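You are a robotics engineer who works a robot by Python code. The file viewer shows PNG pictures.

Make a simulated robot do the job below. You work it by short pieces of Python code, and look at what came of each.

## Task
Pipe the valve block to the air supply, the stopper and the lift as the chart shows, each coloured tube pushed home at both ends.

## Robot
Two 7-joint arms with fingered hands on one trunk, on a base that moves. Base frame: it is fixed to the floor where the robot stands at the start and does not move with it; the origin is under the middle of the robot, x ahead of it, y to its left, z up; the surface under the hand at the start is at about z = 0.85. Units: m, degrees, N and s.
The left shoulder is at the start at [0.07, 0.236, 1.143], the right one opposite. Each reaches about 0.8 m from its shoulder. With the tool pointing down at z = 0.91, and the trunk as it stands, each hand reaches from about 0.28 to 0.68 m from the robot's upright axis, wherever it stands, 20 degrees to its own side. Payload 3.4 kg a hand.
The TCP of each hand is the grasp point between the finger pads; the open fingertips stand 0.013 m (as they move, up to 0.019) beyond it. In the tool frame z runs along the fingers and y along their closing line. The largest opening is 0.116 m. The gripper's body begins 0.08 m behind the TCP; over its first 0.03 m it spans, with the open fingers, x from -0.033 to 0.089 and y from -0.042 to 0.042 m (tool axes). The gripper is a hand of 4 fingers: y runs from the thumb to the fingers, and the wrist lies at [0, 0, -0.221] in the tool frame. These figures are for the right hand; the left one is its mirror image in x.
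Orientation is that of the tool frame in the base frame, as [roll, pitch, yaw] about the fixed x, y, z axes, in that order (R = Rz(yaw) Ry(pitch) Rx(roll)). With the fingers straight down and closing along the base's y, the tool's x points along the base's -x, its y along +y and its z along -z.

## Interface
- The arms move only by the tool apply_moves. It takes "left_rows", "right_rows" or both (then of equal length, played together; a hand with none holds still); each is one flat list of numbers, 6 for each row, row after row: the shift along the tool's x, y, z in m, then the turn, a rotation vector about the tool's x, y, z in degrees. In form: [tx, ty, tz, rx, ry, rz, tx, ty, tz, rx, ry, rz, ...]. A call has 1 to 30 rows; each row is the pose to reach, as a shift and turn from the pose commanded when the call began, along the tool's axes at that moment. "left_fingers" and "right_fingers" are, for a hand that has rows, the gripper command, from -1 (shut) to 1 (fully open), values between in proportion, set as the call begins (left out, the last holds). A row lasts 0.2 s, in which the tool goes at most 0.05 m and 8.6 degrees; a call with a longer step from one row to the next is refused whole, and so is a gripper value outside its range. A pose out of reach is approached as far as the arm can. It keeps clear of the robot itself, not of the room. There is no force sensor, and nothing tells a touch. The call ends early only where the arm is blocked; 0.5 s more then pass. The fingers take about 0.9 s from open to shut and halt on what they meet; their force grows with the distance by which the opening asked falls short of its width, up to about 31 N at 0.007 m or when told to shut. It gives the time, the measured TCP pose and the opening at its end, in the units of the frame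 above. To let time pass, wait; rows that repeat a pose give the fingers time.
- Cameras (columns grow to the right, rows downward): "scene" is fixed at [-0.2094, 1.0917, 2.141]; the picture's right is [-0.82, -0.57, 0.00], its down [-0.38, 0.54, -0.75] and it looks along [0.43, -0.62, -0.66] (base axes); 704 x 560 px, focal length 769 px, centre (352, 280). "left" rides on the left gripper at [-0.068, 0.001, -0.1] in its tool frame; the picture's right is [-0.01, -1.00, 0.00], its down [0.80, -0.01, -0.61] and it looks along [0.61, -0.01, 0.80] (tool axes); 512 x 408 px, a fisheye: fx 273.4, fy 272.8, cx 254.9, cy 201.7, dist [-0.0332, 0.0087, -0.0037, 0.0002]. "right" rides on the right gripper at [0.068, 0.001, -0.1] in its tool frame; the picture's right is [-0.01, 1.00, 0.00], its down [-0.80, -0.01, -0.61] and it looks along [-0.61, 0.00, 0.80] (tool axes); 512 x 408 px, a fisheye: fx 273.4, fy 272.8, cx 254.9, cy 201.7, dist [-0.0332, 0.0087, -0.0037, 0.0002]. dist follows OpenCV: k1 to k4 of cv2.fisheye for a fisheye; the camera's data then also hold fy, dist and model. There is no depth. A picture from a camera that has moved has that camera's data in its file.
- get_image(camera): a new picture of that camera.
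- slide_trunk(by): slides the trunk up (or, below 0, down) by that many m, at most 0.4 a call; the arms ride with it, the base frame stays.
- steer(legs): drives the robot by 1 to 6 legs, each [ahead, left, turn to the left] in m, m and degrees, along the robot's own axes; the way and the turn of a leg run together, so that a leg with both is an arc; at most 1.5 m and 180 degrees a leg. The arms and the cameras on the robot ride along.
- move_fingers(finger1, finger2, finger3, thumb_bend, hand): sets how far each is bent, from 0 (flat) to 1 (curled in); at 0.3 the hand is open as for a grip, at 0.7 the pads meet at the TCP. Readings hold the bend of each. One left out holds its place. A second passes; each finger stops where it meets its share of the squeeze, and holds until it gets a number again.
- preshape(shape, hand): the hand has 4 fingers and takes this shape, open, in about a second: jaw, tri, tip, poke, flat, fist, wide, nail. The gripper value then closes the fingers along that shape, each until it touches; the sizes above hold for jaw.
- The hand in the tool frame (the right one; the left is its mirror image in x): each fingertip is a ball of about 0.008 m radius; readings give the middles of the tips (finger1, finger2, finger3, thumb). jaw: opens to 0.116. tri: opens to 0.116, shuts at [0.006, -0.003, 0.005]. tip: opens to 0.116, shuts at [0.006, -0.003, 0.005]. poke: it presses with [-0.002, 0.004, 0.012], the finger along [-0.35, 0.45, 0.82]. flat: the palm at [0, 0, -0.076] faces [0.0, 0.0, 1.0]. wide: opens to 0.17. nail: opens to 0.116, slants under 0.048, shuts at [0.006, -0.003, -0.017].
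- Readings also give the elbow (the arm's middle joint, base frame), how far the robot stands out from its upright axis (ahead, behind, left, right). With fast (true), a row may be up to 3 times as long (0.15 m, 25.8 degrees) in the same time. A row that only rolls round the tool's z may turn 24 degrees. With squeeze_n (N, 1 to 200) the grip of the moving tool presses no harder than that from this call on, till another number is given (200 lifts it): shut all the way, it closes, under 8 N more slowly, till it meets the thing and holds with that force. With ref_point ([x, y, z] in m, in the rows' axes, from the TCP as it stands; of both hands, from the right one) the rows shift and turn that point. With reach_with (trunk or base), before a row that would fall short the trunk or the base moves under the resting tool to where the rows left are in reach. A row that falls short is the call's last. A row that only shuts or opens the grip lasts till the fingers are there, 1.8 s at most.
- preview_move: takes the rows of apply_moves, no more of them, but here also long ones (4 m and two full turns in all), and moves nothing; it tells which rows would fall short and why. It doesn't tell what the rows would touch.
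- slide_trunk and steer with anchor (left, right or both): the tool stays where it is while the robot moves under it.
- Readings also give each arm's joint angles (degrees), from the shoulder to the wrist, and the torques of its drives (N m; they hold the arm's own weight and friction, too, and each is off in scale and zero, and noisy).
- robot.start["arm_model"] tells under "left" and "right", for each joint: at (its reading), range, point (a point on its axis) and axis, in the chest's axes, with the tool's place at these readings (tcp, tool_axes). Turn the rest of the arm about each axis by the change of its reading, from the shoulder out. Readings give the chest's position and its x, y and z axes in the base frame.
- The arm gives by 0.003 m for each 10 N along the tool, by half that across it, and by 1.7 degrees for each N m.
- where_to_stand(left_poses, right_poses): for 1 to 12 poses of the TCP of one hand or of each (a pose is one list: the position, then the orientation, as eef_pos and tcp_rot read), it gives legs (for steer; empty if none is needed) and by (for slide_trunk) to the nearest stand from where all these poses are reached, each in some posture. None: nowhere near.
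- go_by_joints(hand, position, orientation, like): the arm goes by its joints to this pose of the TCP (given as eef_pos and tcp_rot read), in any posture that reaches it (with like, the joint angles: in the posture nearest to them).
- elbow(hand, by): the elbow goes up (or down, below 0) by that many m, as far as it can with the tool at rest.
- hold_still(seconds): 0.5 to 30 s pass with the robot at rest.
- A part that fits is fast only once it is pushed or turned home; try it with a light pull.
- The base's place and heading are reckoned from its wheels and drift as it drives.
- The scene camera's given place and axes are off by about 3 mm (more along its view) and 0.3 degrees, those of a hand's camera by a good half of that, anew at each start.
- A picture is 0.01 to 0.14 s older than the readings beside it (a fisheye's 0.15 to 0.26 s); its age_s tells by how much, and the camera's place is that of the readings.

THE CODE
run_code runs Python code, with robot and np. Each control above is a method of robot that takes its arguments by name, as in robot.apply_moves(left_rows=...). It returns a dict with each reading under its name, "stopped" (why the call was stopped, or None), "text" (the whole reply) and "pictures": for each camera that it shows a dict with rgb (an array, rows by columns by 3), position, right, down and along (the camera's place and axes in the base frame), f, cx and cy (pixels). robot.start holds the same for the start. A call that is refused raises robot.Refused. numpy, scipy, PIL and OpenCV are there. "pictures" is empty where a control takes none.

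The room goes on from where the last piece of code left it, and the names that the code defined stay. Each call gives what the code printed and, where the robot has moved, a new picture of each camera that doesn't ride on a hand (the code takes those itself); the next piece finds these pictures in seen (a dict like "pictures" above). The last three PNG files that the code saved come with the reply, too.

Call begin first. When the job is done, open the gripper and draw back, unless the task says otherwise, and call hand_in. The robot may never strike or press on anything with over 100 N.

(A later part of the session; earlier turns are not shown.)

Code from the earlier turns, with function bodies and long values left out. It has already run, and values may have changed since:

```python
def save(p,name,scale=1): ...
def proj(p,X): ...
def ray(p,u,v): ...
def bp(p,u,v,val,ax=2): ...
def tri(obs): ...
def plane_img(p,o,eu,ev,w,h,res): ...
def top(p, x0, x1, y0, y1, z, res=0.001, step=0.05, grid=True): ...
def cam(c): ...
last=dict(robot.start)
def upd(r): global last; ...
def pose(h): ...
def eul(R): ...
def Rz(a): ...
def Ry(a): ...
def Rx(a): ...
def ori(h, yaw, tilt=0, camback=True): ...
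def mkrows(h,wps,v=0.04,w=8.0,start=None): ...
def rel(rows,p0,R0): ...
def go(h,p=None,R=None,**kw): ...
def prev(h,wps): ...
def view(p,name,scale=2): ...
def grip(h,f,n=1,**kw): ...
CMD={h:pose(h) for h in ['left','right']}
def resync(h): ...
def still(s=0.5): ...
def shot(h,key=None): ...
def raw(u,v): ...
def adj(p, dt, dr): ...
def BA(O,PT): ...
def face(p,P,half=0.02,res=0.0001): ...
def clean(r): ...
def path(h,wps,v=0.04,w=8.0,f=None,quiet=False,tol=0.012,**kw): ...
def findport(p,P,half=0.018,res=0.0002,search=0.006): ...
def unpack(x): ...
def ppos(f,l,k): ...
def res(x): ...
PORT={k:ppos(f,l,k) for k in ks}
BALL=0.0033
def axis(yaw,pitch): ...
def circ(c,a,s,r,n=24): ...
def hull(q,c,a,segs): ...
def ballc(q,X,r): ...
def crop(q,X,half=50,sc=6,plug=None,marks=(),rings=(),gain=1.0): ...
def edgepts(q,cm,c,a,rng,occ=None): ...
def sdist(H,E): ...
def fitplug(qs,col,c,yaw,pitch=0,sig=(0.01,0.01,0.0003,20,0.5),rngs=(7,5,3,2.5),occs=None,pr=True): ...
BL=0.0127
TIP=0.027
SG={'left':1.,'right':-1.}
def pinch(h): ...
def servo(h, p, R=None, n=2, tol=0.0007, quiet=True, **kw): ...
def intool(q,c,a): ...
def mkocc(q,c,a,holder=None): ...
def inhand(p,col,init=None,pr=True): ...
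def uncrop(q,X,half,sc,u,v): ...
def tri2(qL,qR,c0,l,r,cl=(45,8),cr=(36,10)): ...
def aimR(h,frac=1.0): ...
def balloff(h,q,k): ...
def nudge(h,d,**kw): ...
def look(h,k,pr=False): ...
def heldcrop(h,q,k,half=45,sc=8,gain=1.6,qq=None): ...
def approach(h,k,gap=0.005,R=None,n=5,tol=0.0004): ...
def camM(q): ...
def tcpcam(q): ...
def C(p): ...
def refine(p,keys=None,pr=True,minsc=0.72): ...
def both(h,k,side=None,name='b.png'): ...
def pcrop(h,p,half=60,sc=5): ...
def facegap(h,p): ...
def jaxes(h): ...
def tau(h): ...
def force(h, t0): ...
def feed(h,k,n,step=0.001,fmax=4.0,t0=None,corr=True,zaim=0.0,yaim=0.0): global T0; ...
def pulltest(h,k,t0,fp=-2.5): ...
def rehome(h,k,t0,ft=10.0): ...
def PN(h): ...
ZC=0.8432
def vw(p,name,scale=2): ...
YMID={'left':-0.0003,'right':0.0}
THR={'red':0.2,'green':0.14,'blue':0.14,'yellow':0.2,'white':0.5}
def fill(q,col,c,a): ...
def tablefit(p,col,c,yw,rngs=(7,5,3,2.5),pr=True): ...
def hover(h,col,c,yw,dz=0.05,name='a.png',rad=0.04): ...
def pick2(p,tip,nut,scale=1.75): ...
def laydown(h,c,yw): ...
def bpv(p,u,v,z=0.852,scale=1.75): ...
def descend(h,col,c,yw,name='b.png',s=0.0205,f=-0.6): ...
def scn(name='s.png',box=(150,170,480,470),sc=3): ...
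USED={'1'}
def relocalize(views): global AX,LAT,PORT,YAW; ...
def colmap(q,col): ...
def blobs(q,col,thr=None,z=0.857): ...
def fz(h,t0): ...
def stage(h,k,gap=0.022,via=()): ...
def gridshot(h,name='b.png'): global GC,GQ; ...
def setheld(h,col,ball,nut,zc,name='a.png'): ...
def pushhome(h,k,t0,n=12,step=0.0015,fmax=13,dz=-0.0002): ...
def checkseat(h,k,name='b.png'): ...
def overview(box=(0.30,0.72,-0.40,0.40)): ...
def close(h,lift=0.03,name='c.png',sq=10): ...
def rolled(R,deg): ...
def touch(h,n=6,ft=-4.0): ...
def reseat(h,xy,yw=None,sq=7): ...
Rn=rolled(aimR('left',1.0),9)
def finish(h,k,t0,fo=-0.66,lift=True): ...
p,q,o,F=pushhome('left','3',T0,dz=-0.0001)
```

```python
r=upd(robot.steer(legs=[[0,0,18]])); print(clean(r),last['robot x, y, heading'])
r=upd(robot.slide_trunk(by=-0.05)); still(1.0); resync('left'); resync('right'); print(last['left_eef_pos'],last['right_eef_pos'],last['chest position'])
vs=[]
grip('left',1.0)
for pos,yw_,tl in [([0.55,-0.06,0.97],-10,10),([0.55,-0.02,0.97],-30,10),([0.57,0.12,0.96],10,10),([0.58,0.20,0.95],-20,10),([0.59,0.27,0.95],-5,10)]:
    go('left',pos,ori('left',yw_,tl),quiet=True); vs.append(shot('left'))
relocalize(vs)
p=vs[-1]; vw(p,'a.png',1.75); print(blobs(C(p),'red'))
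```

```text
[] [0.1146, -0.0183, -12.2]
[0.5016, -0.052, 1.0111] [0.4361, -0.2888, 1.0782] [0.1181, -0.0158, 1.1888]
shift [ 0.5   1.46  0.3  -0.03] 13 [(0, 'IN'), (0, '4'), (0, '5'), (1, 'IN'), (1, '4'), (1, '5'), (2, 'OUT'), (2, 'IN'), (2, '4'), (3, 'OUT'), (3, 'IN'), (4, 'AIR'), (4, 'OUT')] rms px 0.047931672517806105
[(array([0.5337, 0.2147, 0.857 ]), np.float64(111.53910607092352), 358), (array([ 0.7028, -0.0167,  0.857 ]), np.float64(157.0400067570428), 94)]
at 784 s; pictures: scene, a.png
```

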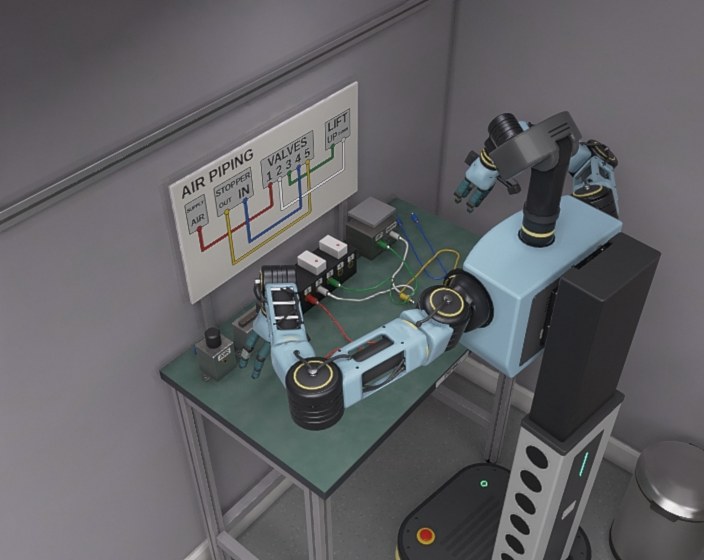

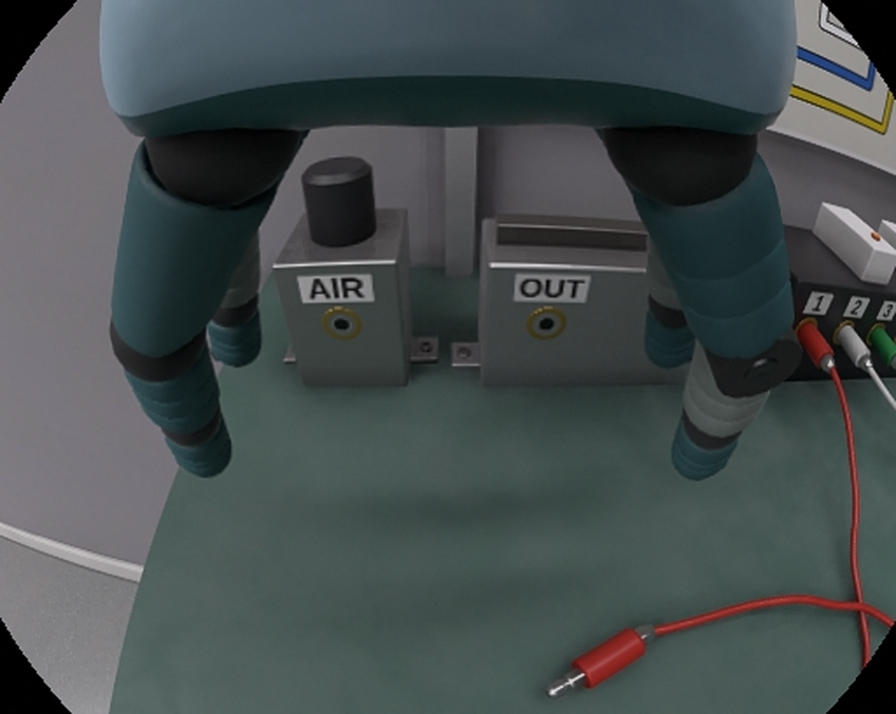

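```python
path('left',[([0.56,0.22,0.97],ori('left',60,0)),([0.55,0.18,0.95],ori('left',112,0))],f=-0.35,quiet=True)
c,yw=hover('left','red',[0.534,0.215],112,name='a.png',rad=0.03); print(last['left_joint angles'])
```

```text
fit [0.5315 0.2152 0.857 ] [110.5  -0.1] n [73] bias [-0.57] med 0.24px
[96.9, 75.1, -112.6, 124.9, 82.2, -75.8, 84.6]
at 790 s; pictures: scene, a.png
```

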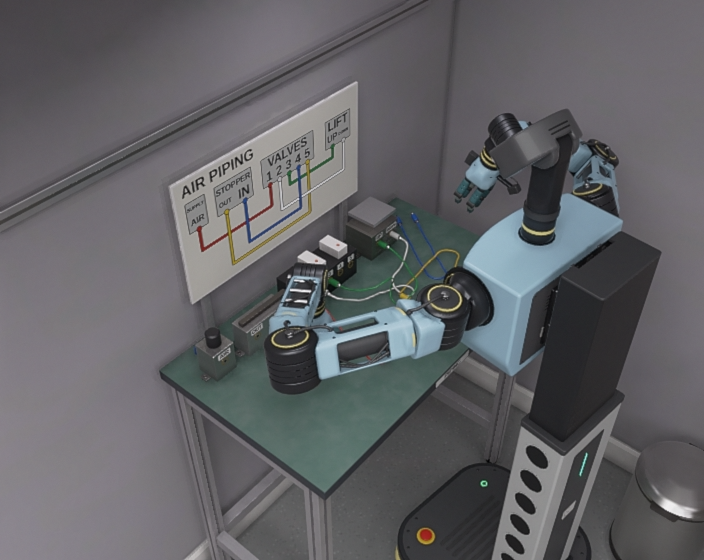

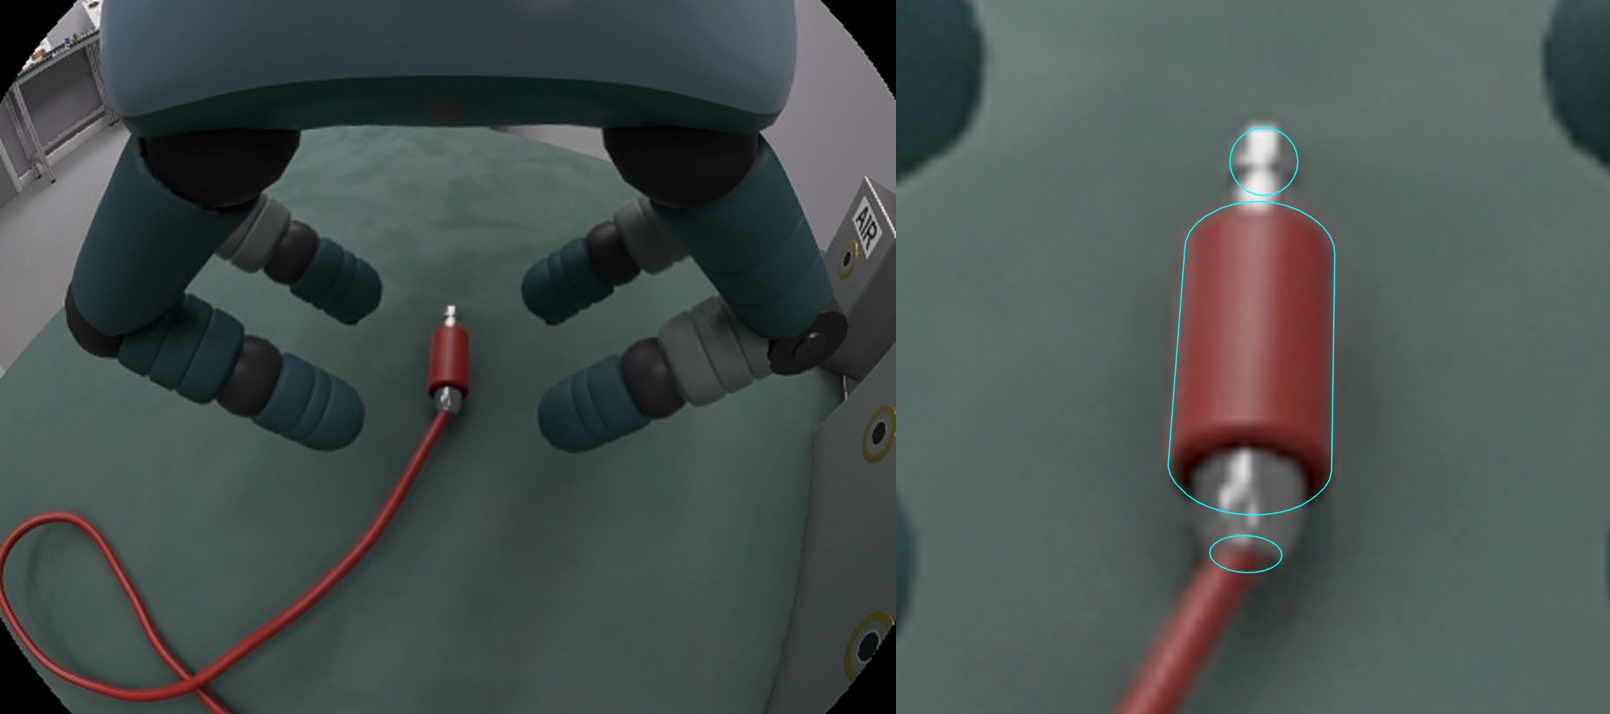

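```python
c,yw=descend('left','red',c,yw,s=0.0205,f=-0.48)
touch('left'); p=shot('left'); vw(p,'a.png',1.5)
```

```text
left servo err [ 1.2 -0.4  1.6] cmd-p [0.3 1.  0.3]
fit [0.5317 0.2167 0.857 ] [110.6   0.1] n [93] bias [-0.69] med 0.19px
Traceback (most recent call last):
  File "code89", line 2, in <module>
    c,yw=descend('left','red',c,yw,s=0.0205,f=-0.48)
         ~~~~~~~^^^^^^^^^^^^^^^^^^^^^^^^^^^^^^^^^^^^
  File "code45", line 10, in descend
    p=shot(h); q,c,yw=tablefit(p,col,c,yw,rngs=(5,3)); ims=[crop(q,c,70,4,plug=(c,axis(yw,0)),gain=1.4)]
                      ~~~~~~~~^^^^^^^^^^^^^^^^^^^^^^^
  File "code38", line 13, in tablefit
    save(crop(q,c,80,4,plug=(c,axis(yw,0)),gain=1.4),'fail.png'); raise RuntimeError('fit is not on the plug')
                                                                  ^^^^^^^^^^^^^^^^^^^^^^^^^^^^^^^^^^^^^^^^^^^^
RuntimeError: fit is not on the plug
at 794 s; pictures: scene, fail.png
```

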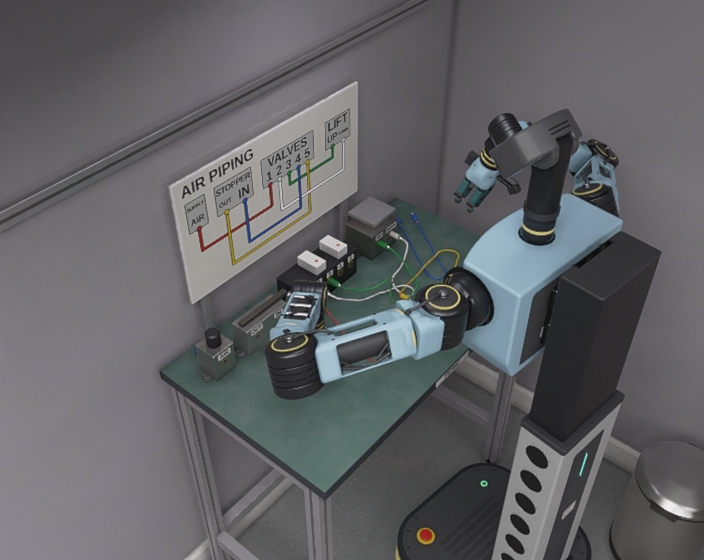

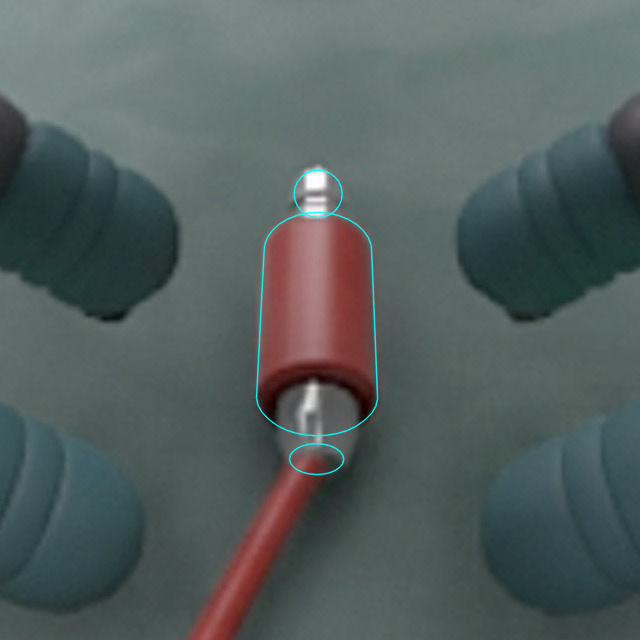

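```python
THR.update(red=0.08,blue=0.09,yellow=0.09)
c,yw=descend('left','red',c,yw,s=0.0205,f=-0.48)
touch('left'); p=shot('left'); vw(p,'a.png',1.5)
```

```text
left servo err [0.6 0.9 0.3] cmd-p [0.3 0.3 0.5]
fit [0.5316 0.2168 0.857 ] [110.6   0.2] n [92] bias [-0.74] med 0.18px
 in tool [ 22.   -0.3 -11.7] yaw 0.3 z 0.8444 cmd 0.8451
 in tool [ 20.6   0.1 -14.1] yaw -0.0 z 0.8434 cmd 0.8436
  z 0.8421 cmd 0.8426 F [ 0.1 -0.2 -0.8]
  z 0.8420 cmd 0.8416 F [ 0.3  0.7 -1.8]
  z 0.8426 cmd 0.8406 F [-1.  -0.1 -4.1]
at 804 s; pictures: scene, b.png, a.png
```

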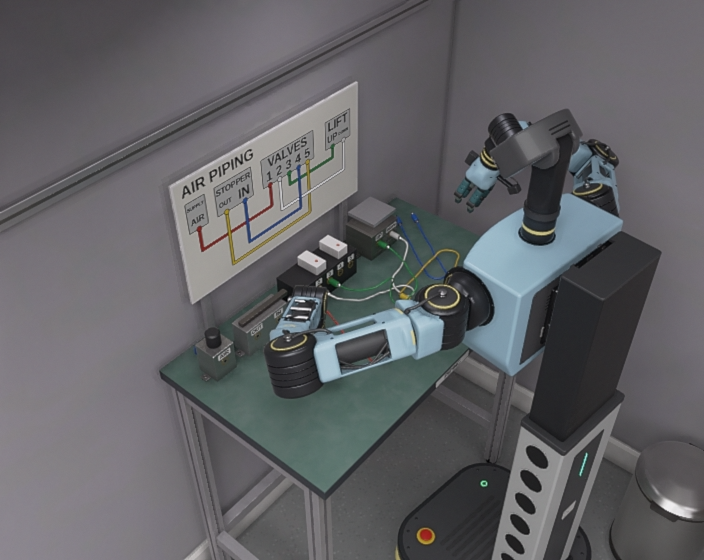

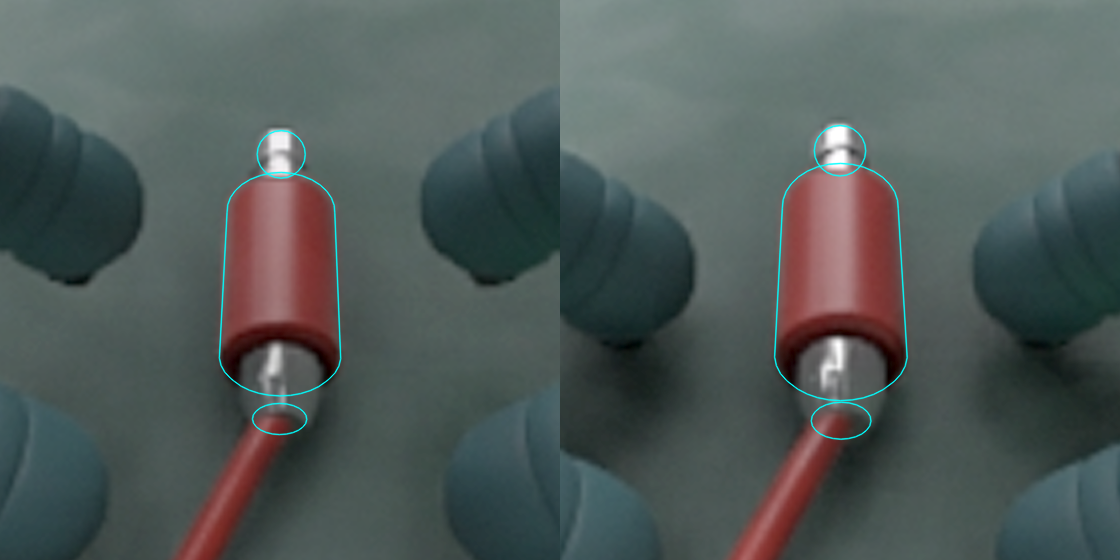

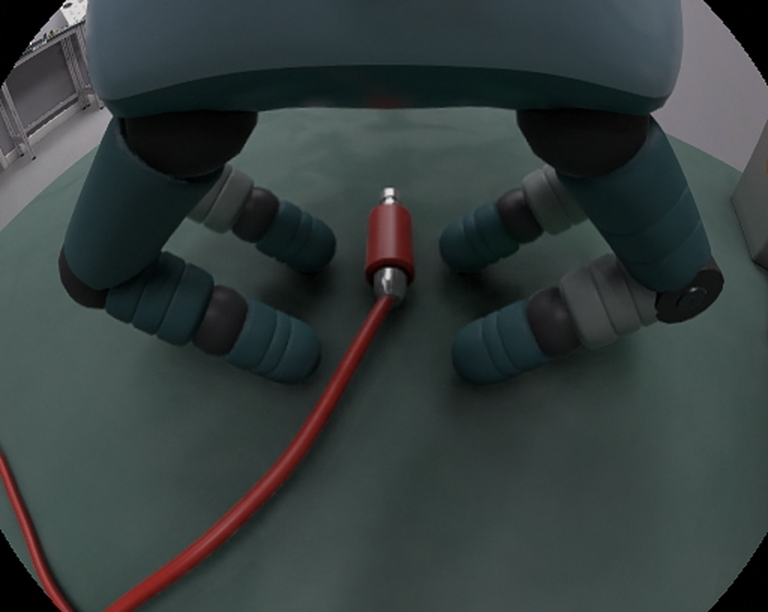

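```python
p=close('left',lift=0.05,sq=7)
p=stage('left','AIR',via=[([0.57,0.27,0.90],ori('left',45,0))]); vw(p,'a.png',1.5)
```

```text
[[-0.0191, 0.0086, -0.017], [0.0188, 0.0129, -0.0184], [0.019, -0.0125, -0.0184], [-0.0191, -0.0066, -0.0169]]
[ 0.0188  0.0129 -0.0184  0.019  -0.0125 -0.0184]
left at [0.6221 0.32   0.8794] [-179.9   -0.3   -4.7] err [-0.2 -1.2 -0.4] [ 0.1 -0.3 -0.1] w 0.0017 j [90.7, 81.8, -106.7, 100.7, 86.8, -73.9, -63.0]
refine left ['AIR', 'IN'] [-0.25  0.73  0.43 -0.03  0.05  0.06] [-0.   0.1  0.1 -0.1]
[-0.0191  0.0086 -0.017   0.0188  0.0129 -0.0184  0.019  -0.0125 -0.0184 -0.0191 -0.0066 -0.0169]
at 819 s; pictures: scene, c.png, b.png, a.png
```

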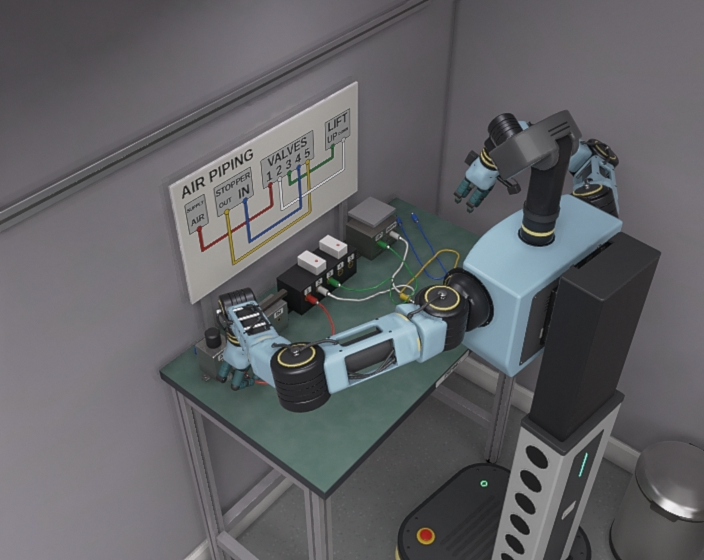

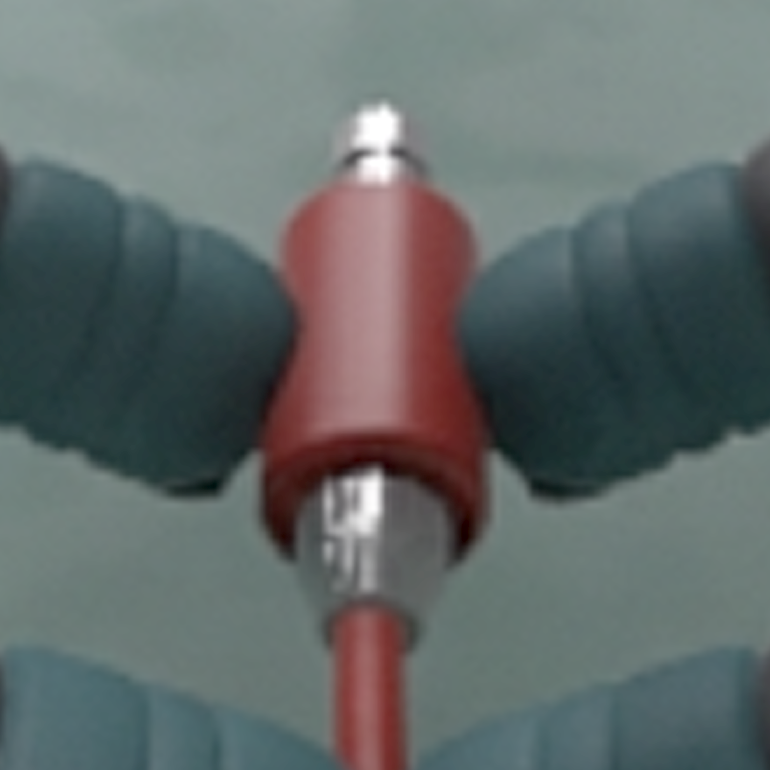

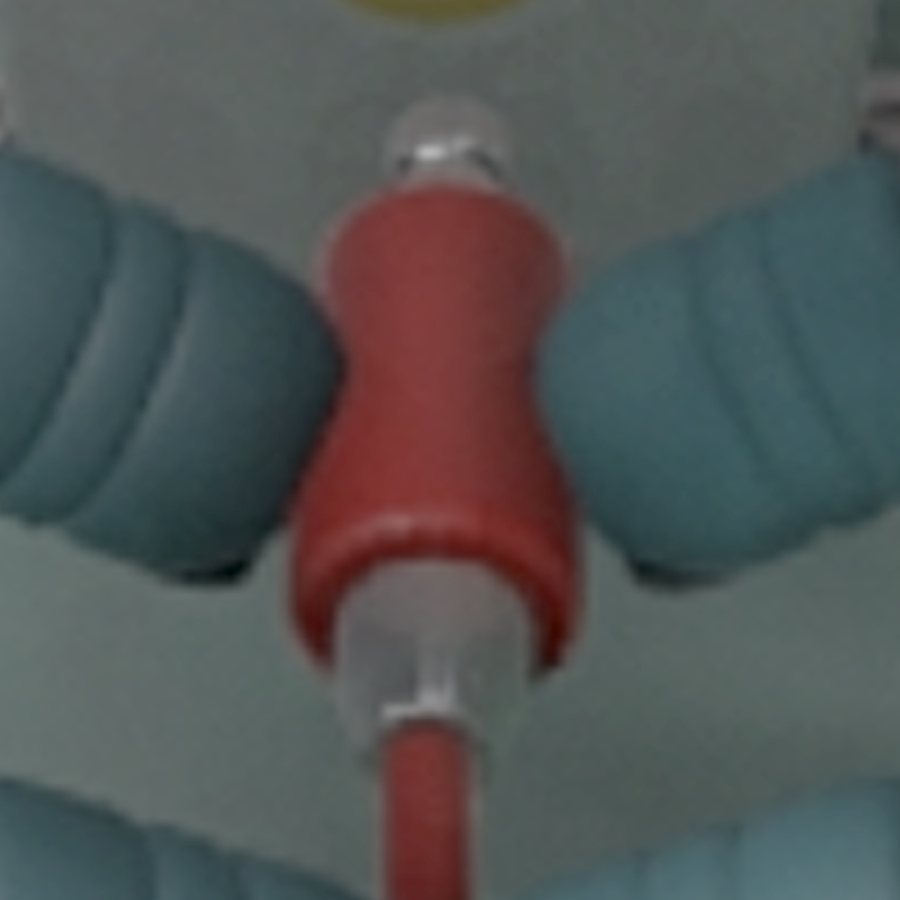

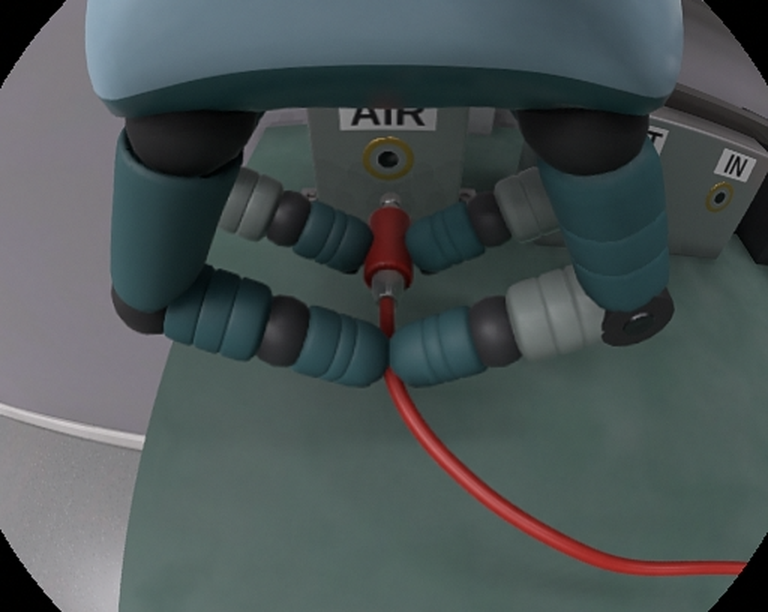

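```python
setheld('left','red',(449,154),(427,746),-0.0150)
Rn=aimR('left',1.0); print(eul(Rn))
p,q,o=approach('left','AIR',0.0035,Rn,n=5,tol=0.00035)
save(heldcrop('left',q,'AIR'),'c.png')
p,q,o,F=feed('left','AIR',8,step=0.0014,fmax=3.6)
both('left','AIR');
```

```text
centre [20.1 -0.6] yaw, nose-down [1.2 1.9]
[180.      -1.9361  -3.3594]
 off [-8.02 -1.6  -0.94]
 off [-2.61  0.13  0.14]
  off [-2.1   0.57  0.6 ] F [0.  0.1] ['AIR'] w 25.4
  off [ 0.78  0.08 -1.06] F [ 0.1 -0.1] ['AIR'] w 25.4
  off [ 1.24  0.31 -0.36] F [ 0.1 -0.2] ['AIR'] w 25.4
  off [ 2.43 -0.59 -0.26] F [ 0.1 -0.1] ['AIR'] w 25.4
no ports
  off [ 4.25 -0.26 -0.47] F [ 1.8 -0.2] None w 24.1
no ports
  off [5.72 0.21 0.35] F [2.7 0.5] None w 24.1
no ports
  off [ 7.69  1.48 -0.14] F [ 2.8 -0.1] None w 24.1
no ports
  off [8.59 0.51 1.14] F [2.6 0.7] None w 24.1
no ports
off [8.6  0.51 1.15] pose-cmd [-0.2 -1.2  0.2] None [ 0.0186  0.0129 -0.0179  0.0192 -0.0112 -0.0175]
at 843 s; pictures: scene, a.png, c.png, b.png
```

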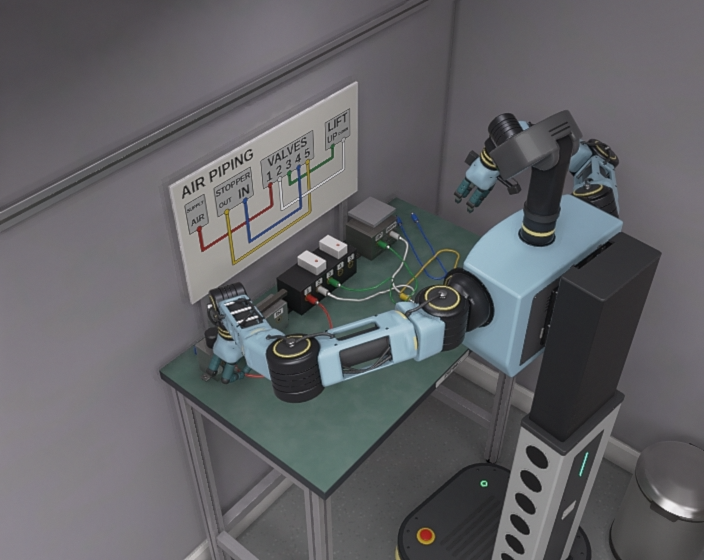

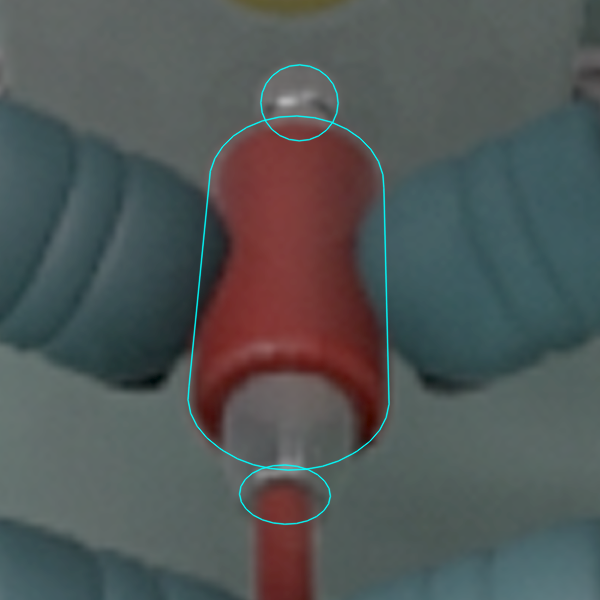

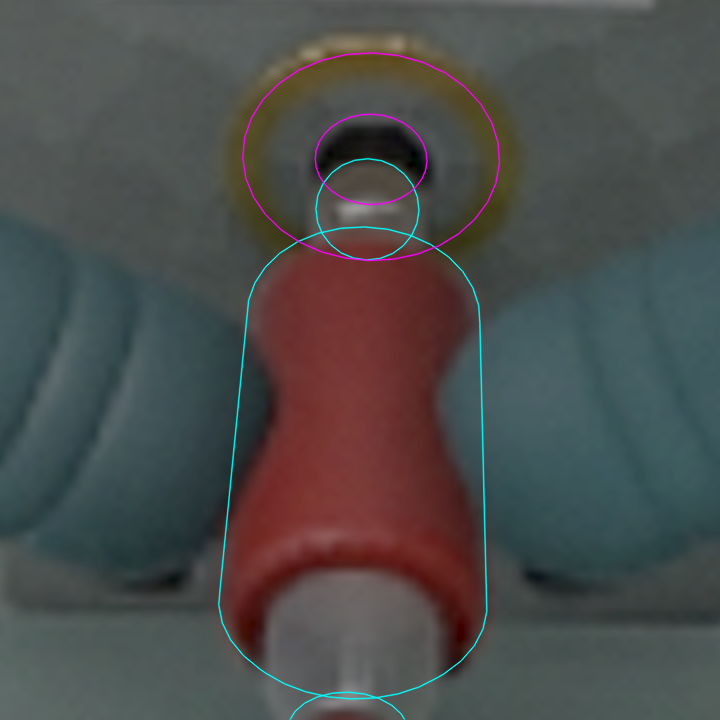

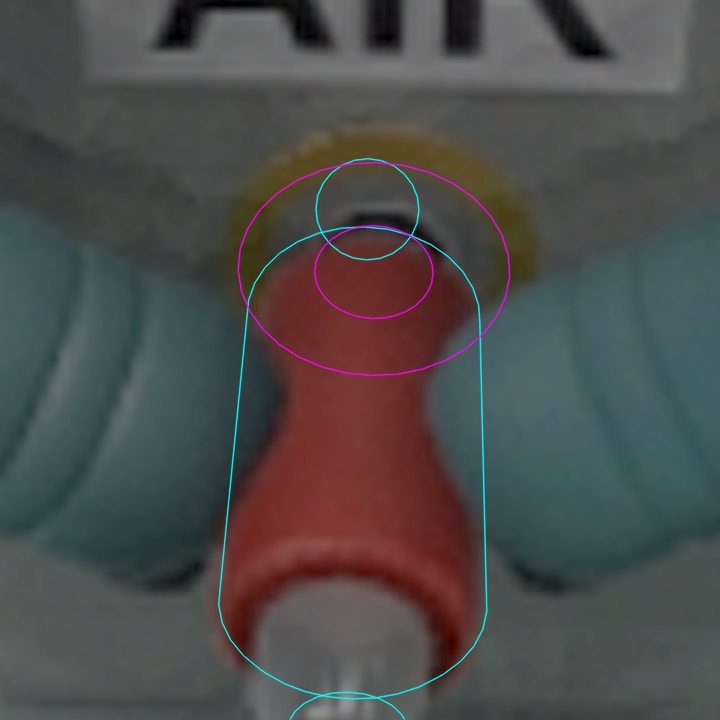

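```python
nudge('left',[0,-0.001,-0.0012],f=-1,squeeze_n=9)
p,q,o,F=pushhome('left','AIR',T0,dz=-0.0002)
both('left','AIR',name='c.png');
```

```text
no ports
  off [ 7.03 -0.18 -0.47] F [ 3.7 -0.2] None w 23.1
no ports
  off [ 8.22 -0.93  0.41] F [5.3 0.2] None w 23.1
no ports
  off [10.22 -0.88  0.36] F [7.5 0.7] None w 23.1
no ports
  off [10.77 -0.03 -0.99] F [9.1 0.7] None w 23.1
no ports
  off [11.31 -0.04 -0.84] F [10.8  1.1] None w 23.1
no ports
  off [14.97  0.39 -0.2 ] F [8.4 0.8] None w 23.1
no ports
  off [15.85  0.36 -1.04] F [8.5 1.1] None w 23.1
no ports
  off [16.4   0.26 -0.87] F [11.2  1.1] None w 23.1
no ports
off [16.41  0.27 -0.86] pose-cmd [-5.1  1.   2.1] None [ 0.0189  0.0113 -0.0185  0.0191 -0.0118 -0.0188]
at 853 s; pictures: scene, c.png
```

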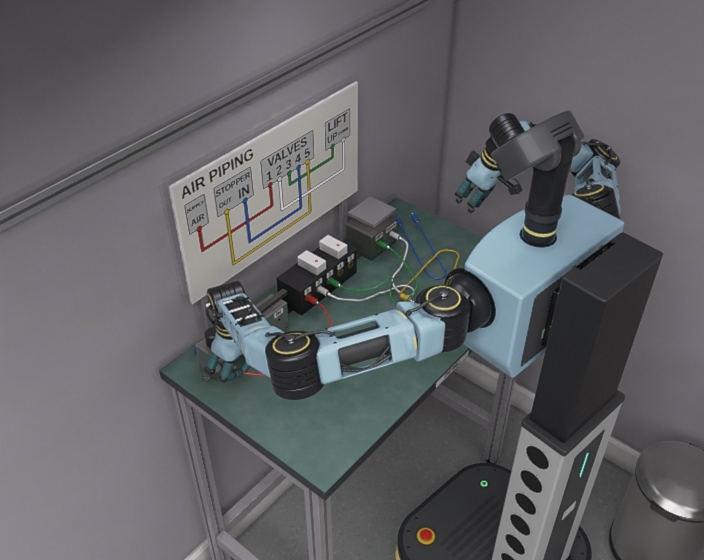

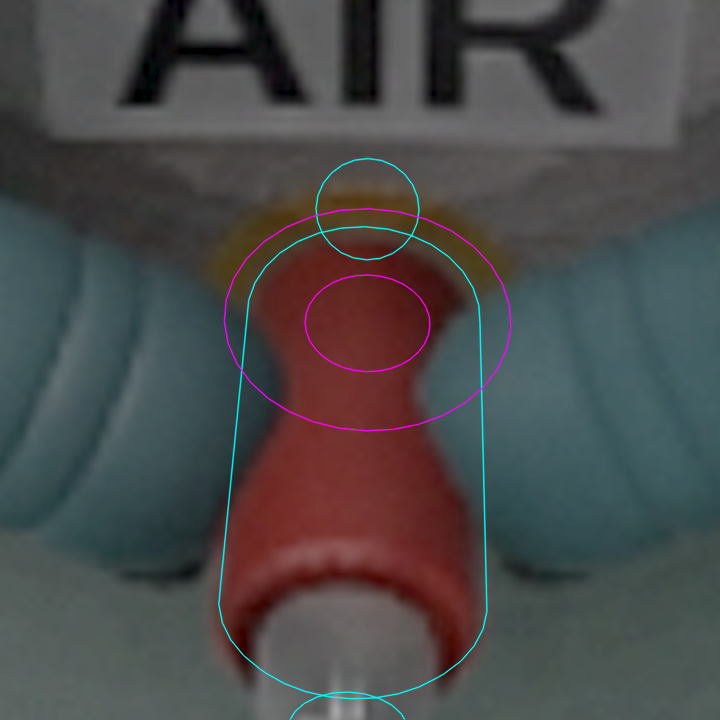

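```python
print(finish('left','AIR',T0,fo=-0.62)); checkseat('left','AIR')
nudge('left',[-0.04,0,0.05],v=0.02)
go('left',[0.50,0.20,1.05],ori('left',-5,0),f=0.7,quiet=True)
p=shot('left'); vw(p,'a.png',1.75)
```

```text
no ports
  end [16.51  0.2  -1.13] [11.8  1.1]
no ports
  pull [15.57  0.14 -0.96] F [ 1.3 -0.6]
no ports
  pull [15.53  0.03 -1.19] F [ 0.9 -1. ]
no ports
  pull [15.08 -1.33 -1.39] F [-1.6 -1.5]
no ports
  pull [14.74 -1.44 -1.55] F [-4.8 -2.2]
no ports
  home off [15.96 -1.55 -0.73] F [10.8  0. ]
no ports
  relaxed [15.24  0.14 -0.22] [ 0.7 -1.7]
True
refine left ['IN'] [-0.04  0.82 -0.09 -0.04 -0.01 -0.05] [-0.  0.]
at 870 s; pictures: scene, b.png, a.png
```

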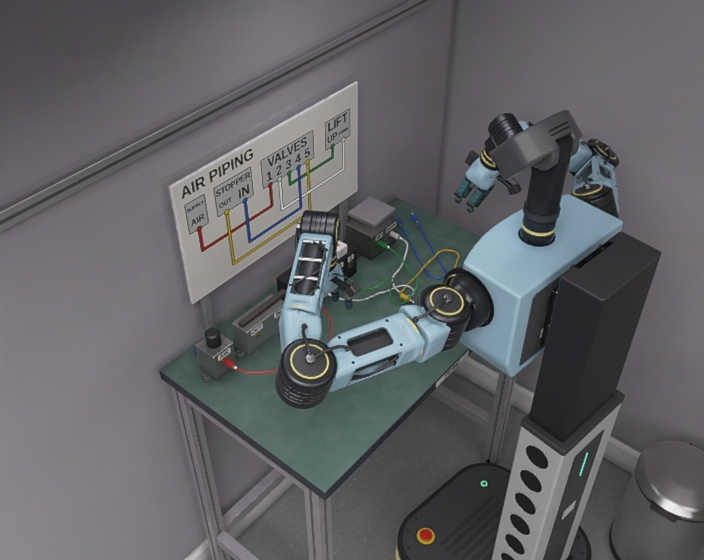

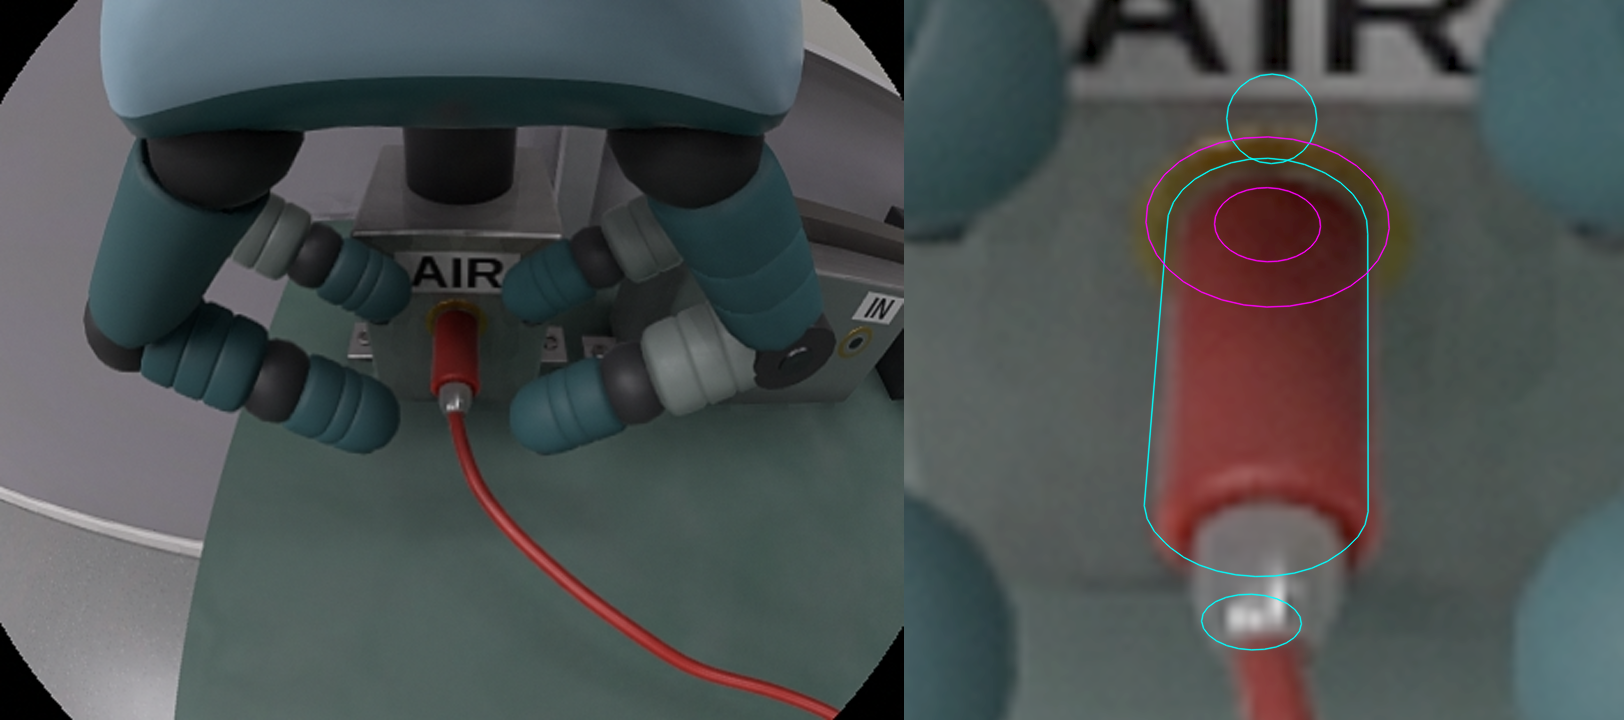

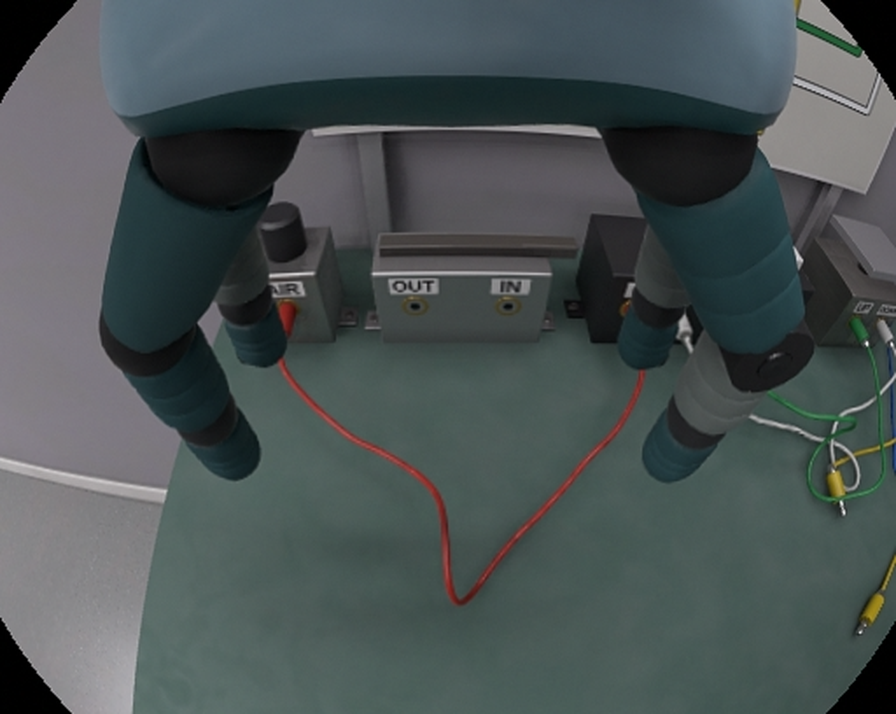

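```python
go('left',[0.50,0.32,1.05],ori('left',-5,0),quiet=True)
upd(robot.preshape(shape='nail',hand='right')); grip('right',-0.35)
wps=[([0.52,-0.33,1.02],ori('right',-25,5)),([0.60,-0.40,0.95],ori('right',-37,0))]
prev('right',wps+[([0.63,-0.42,0.843],ori('right',-37,0))])
path('right',wps,v=0.03); print(last['right_elbow'])
c,yw=hover('right','blue',[0.648,-0.428],-37,name='a.png',rad=0.025); print(last['right_joint angles'],last['right_elbow'])
```

```text
every row is in reach
right fingertips at the last pose, as now bent (base frame): [[0.631, -0.389, 0.859], [0.662, -0.412, 0.859], [0.63, -0.453, 0.859], [0.6, -0.43, 0.859]]
right at [ 0.5974 -0.3988  0.9498] [-179.9    0.1  142.9] err [-2.6  1.2 -0.2] [-0.1 -0.  -0.1] w 0.0385 j [71.7, 43.8, -64.8, 79.4, 74.4, -99.3, -33.6]
[0.3011, -0.4712, 1.1307]
fit [ 0.6516 -0.4156  0.857 ] [-39.4  -0. ] n [78] bias [-0.04] med 0.35px
[68.7, 38.3, -66.6, 67.7, 70.8, -92.3, -39.5] [0.3203, -0.4529, 1.1131]
at 879 s; pictures: scene, a.png
```

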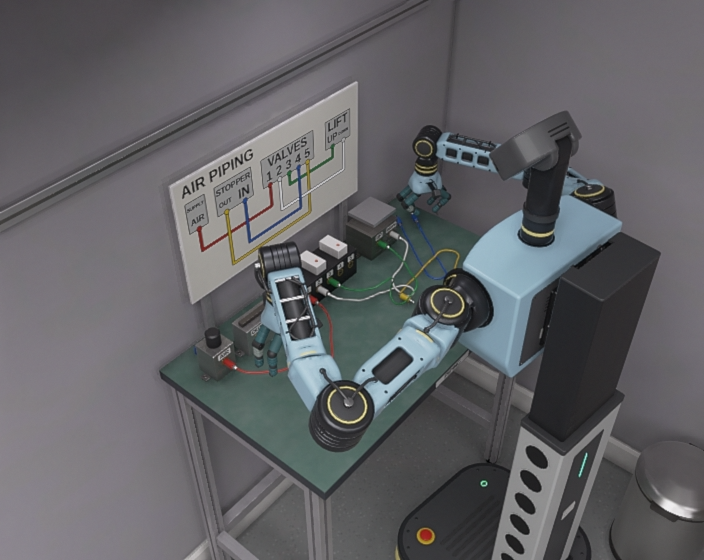

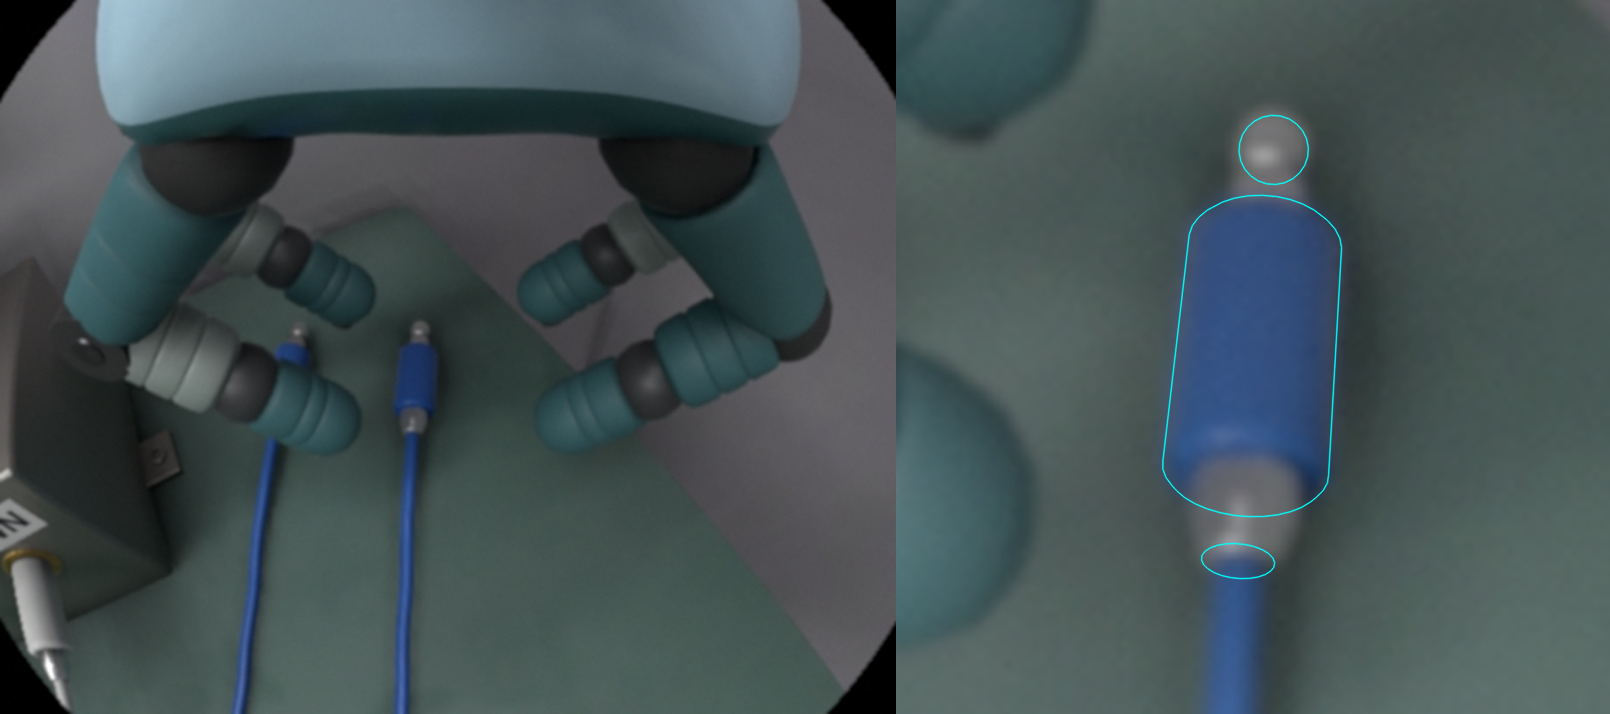

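```python
c,yw=descend('right','blue',c,yw,s=0.0205)
touch('right'); print(last['right_elbow'])
```

```text
right servo err [-0.3 -0.2  0.1] cmd-p [ 0.8 -1.  -1.4]
fit [ 0.6532 -0.4154  0.857 ] [-38.6  -0. ] n [93] bias [0.52] med 0.59px
 in tool [-21.4   0.  -11.8] yaw 0.8 z 0.8448 cmd 0.8431
 in tool [-20.5  -0.1 -13.7] yaw 0.2 z 0.8431 cmd 0.8412
  z 0.8428 cmd 0.8402 F [-0.2  0.2 -0.5]
  z 0.8412 cmd 0.8392 F [ 0.7 -0.2 -3.1]
  z 0.8415 cmd 0.8382 F [-0.4 -0.8 -3.8]
  z 0.8416 cmd 0.8372 F [-0.2 -0.5 -7.6]
[0.3286, -0.4342, 1.0981]
at 889 s; pictures: scene, b.png
```

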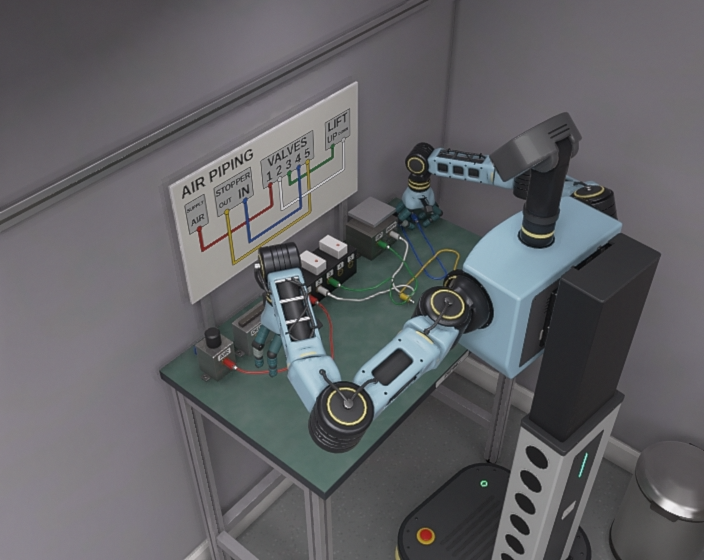

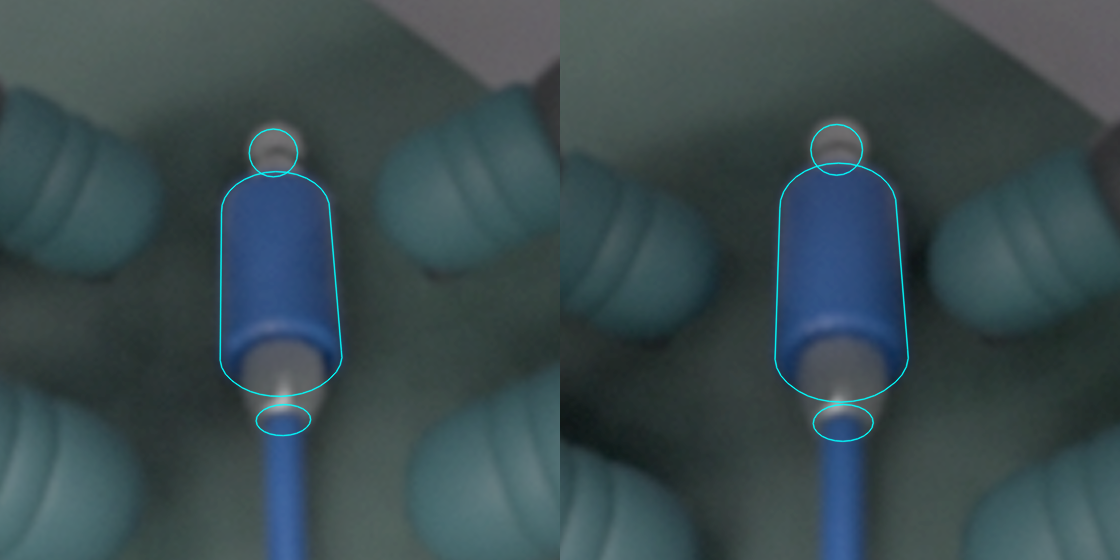

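```python
import inspect
print(pose('right'),CMD['right'],pose('left')[0], YMID, SG, ZC, TIP, BALL, BL, PORT)
p=shot('right'); vw(p,'a.png',1.75); S=scn('s.png')
print(p['tips'])
```

```text
(array([ 0.6371, -0.4026,  0.8416]), array([[-0.7826,  0.6225,  0.003 ],
       [ 0.6225,  0.7826, -0.0046],
       [-0.0052, -0.0017, -1.    ]])) (array([ 0.6377, -0.4043,  0.8372]), array([[-0.7813,  0.6242, -0.    ],
       [ 0.6242,  0.7813,  0.    ],
       [-0.    , -0.    , -1.    ]])) [0.5003 0.3212 1.0512] {'left': -0.0003, 'right': 0.0} {'left': 1.0, 'right': -1.0} 0.8432 0.027 0.0033 0.0127 {'AIR': array([0.6906, 0.3157, 0.8953]), 'OUT': array([0.6825, 0.2161, 0.8953]), 'IN': array([0.6769, 0.1464, 0.8953]), '1': array([0.6689, 0.047 , 0.8953]), '2': array([0.6657, 0.0072, 0.8953]), '3': array([ 0.6625, -0.0327,  0.8953]), '4': array([ 0.6593, -0.0725,  0.8953]), '5': array([ 0.6561, -0.1123,  0.8953]), 'UP': array([ 0.647 , -0.226 ,  0.8953]), 'DOWN': array([ 0.6428, -0.2781,  0.8953])}
[[ 0.0191  0.0202 -0.017 ]
 [-0.0192  0.0198 -0.0171]
 [-0.0187 -0.0185 -0.0181]
 [ 0.0188 -0.0195 -0.0168]]
at 890 s; pictures: scene, a.png, s.png
```

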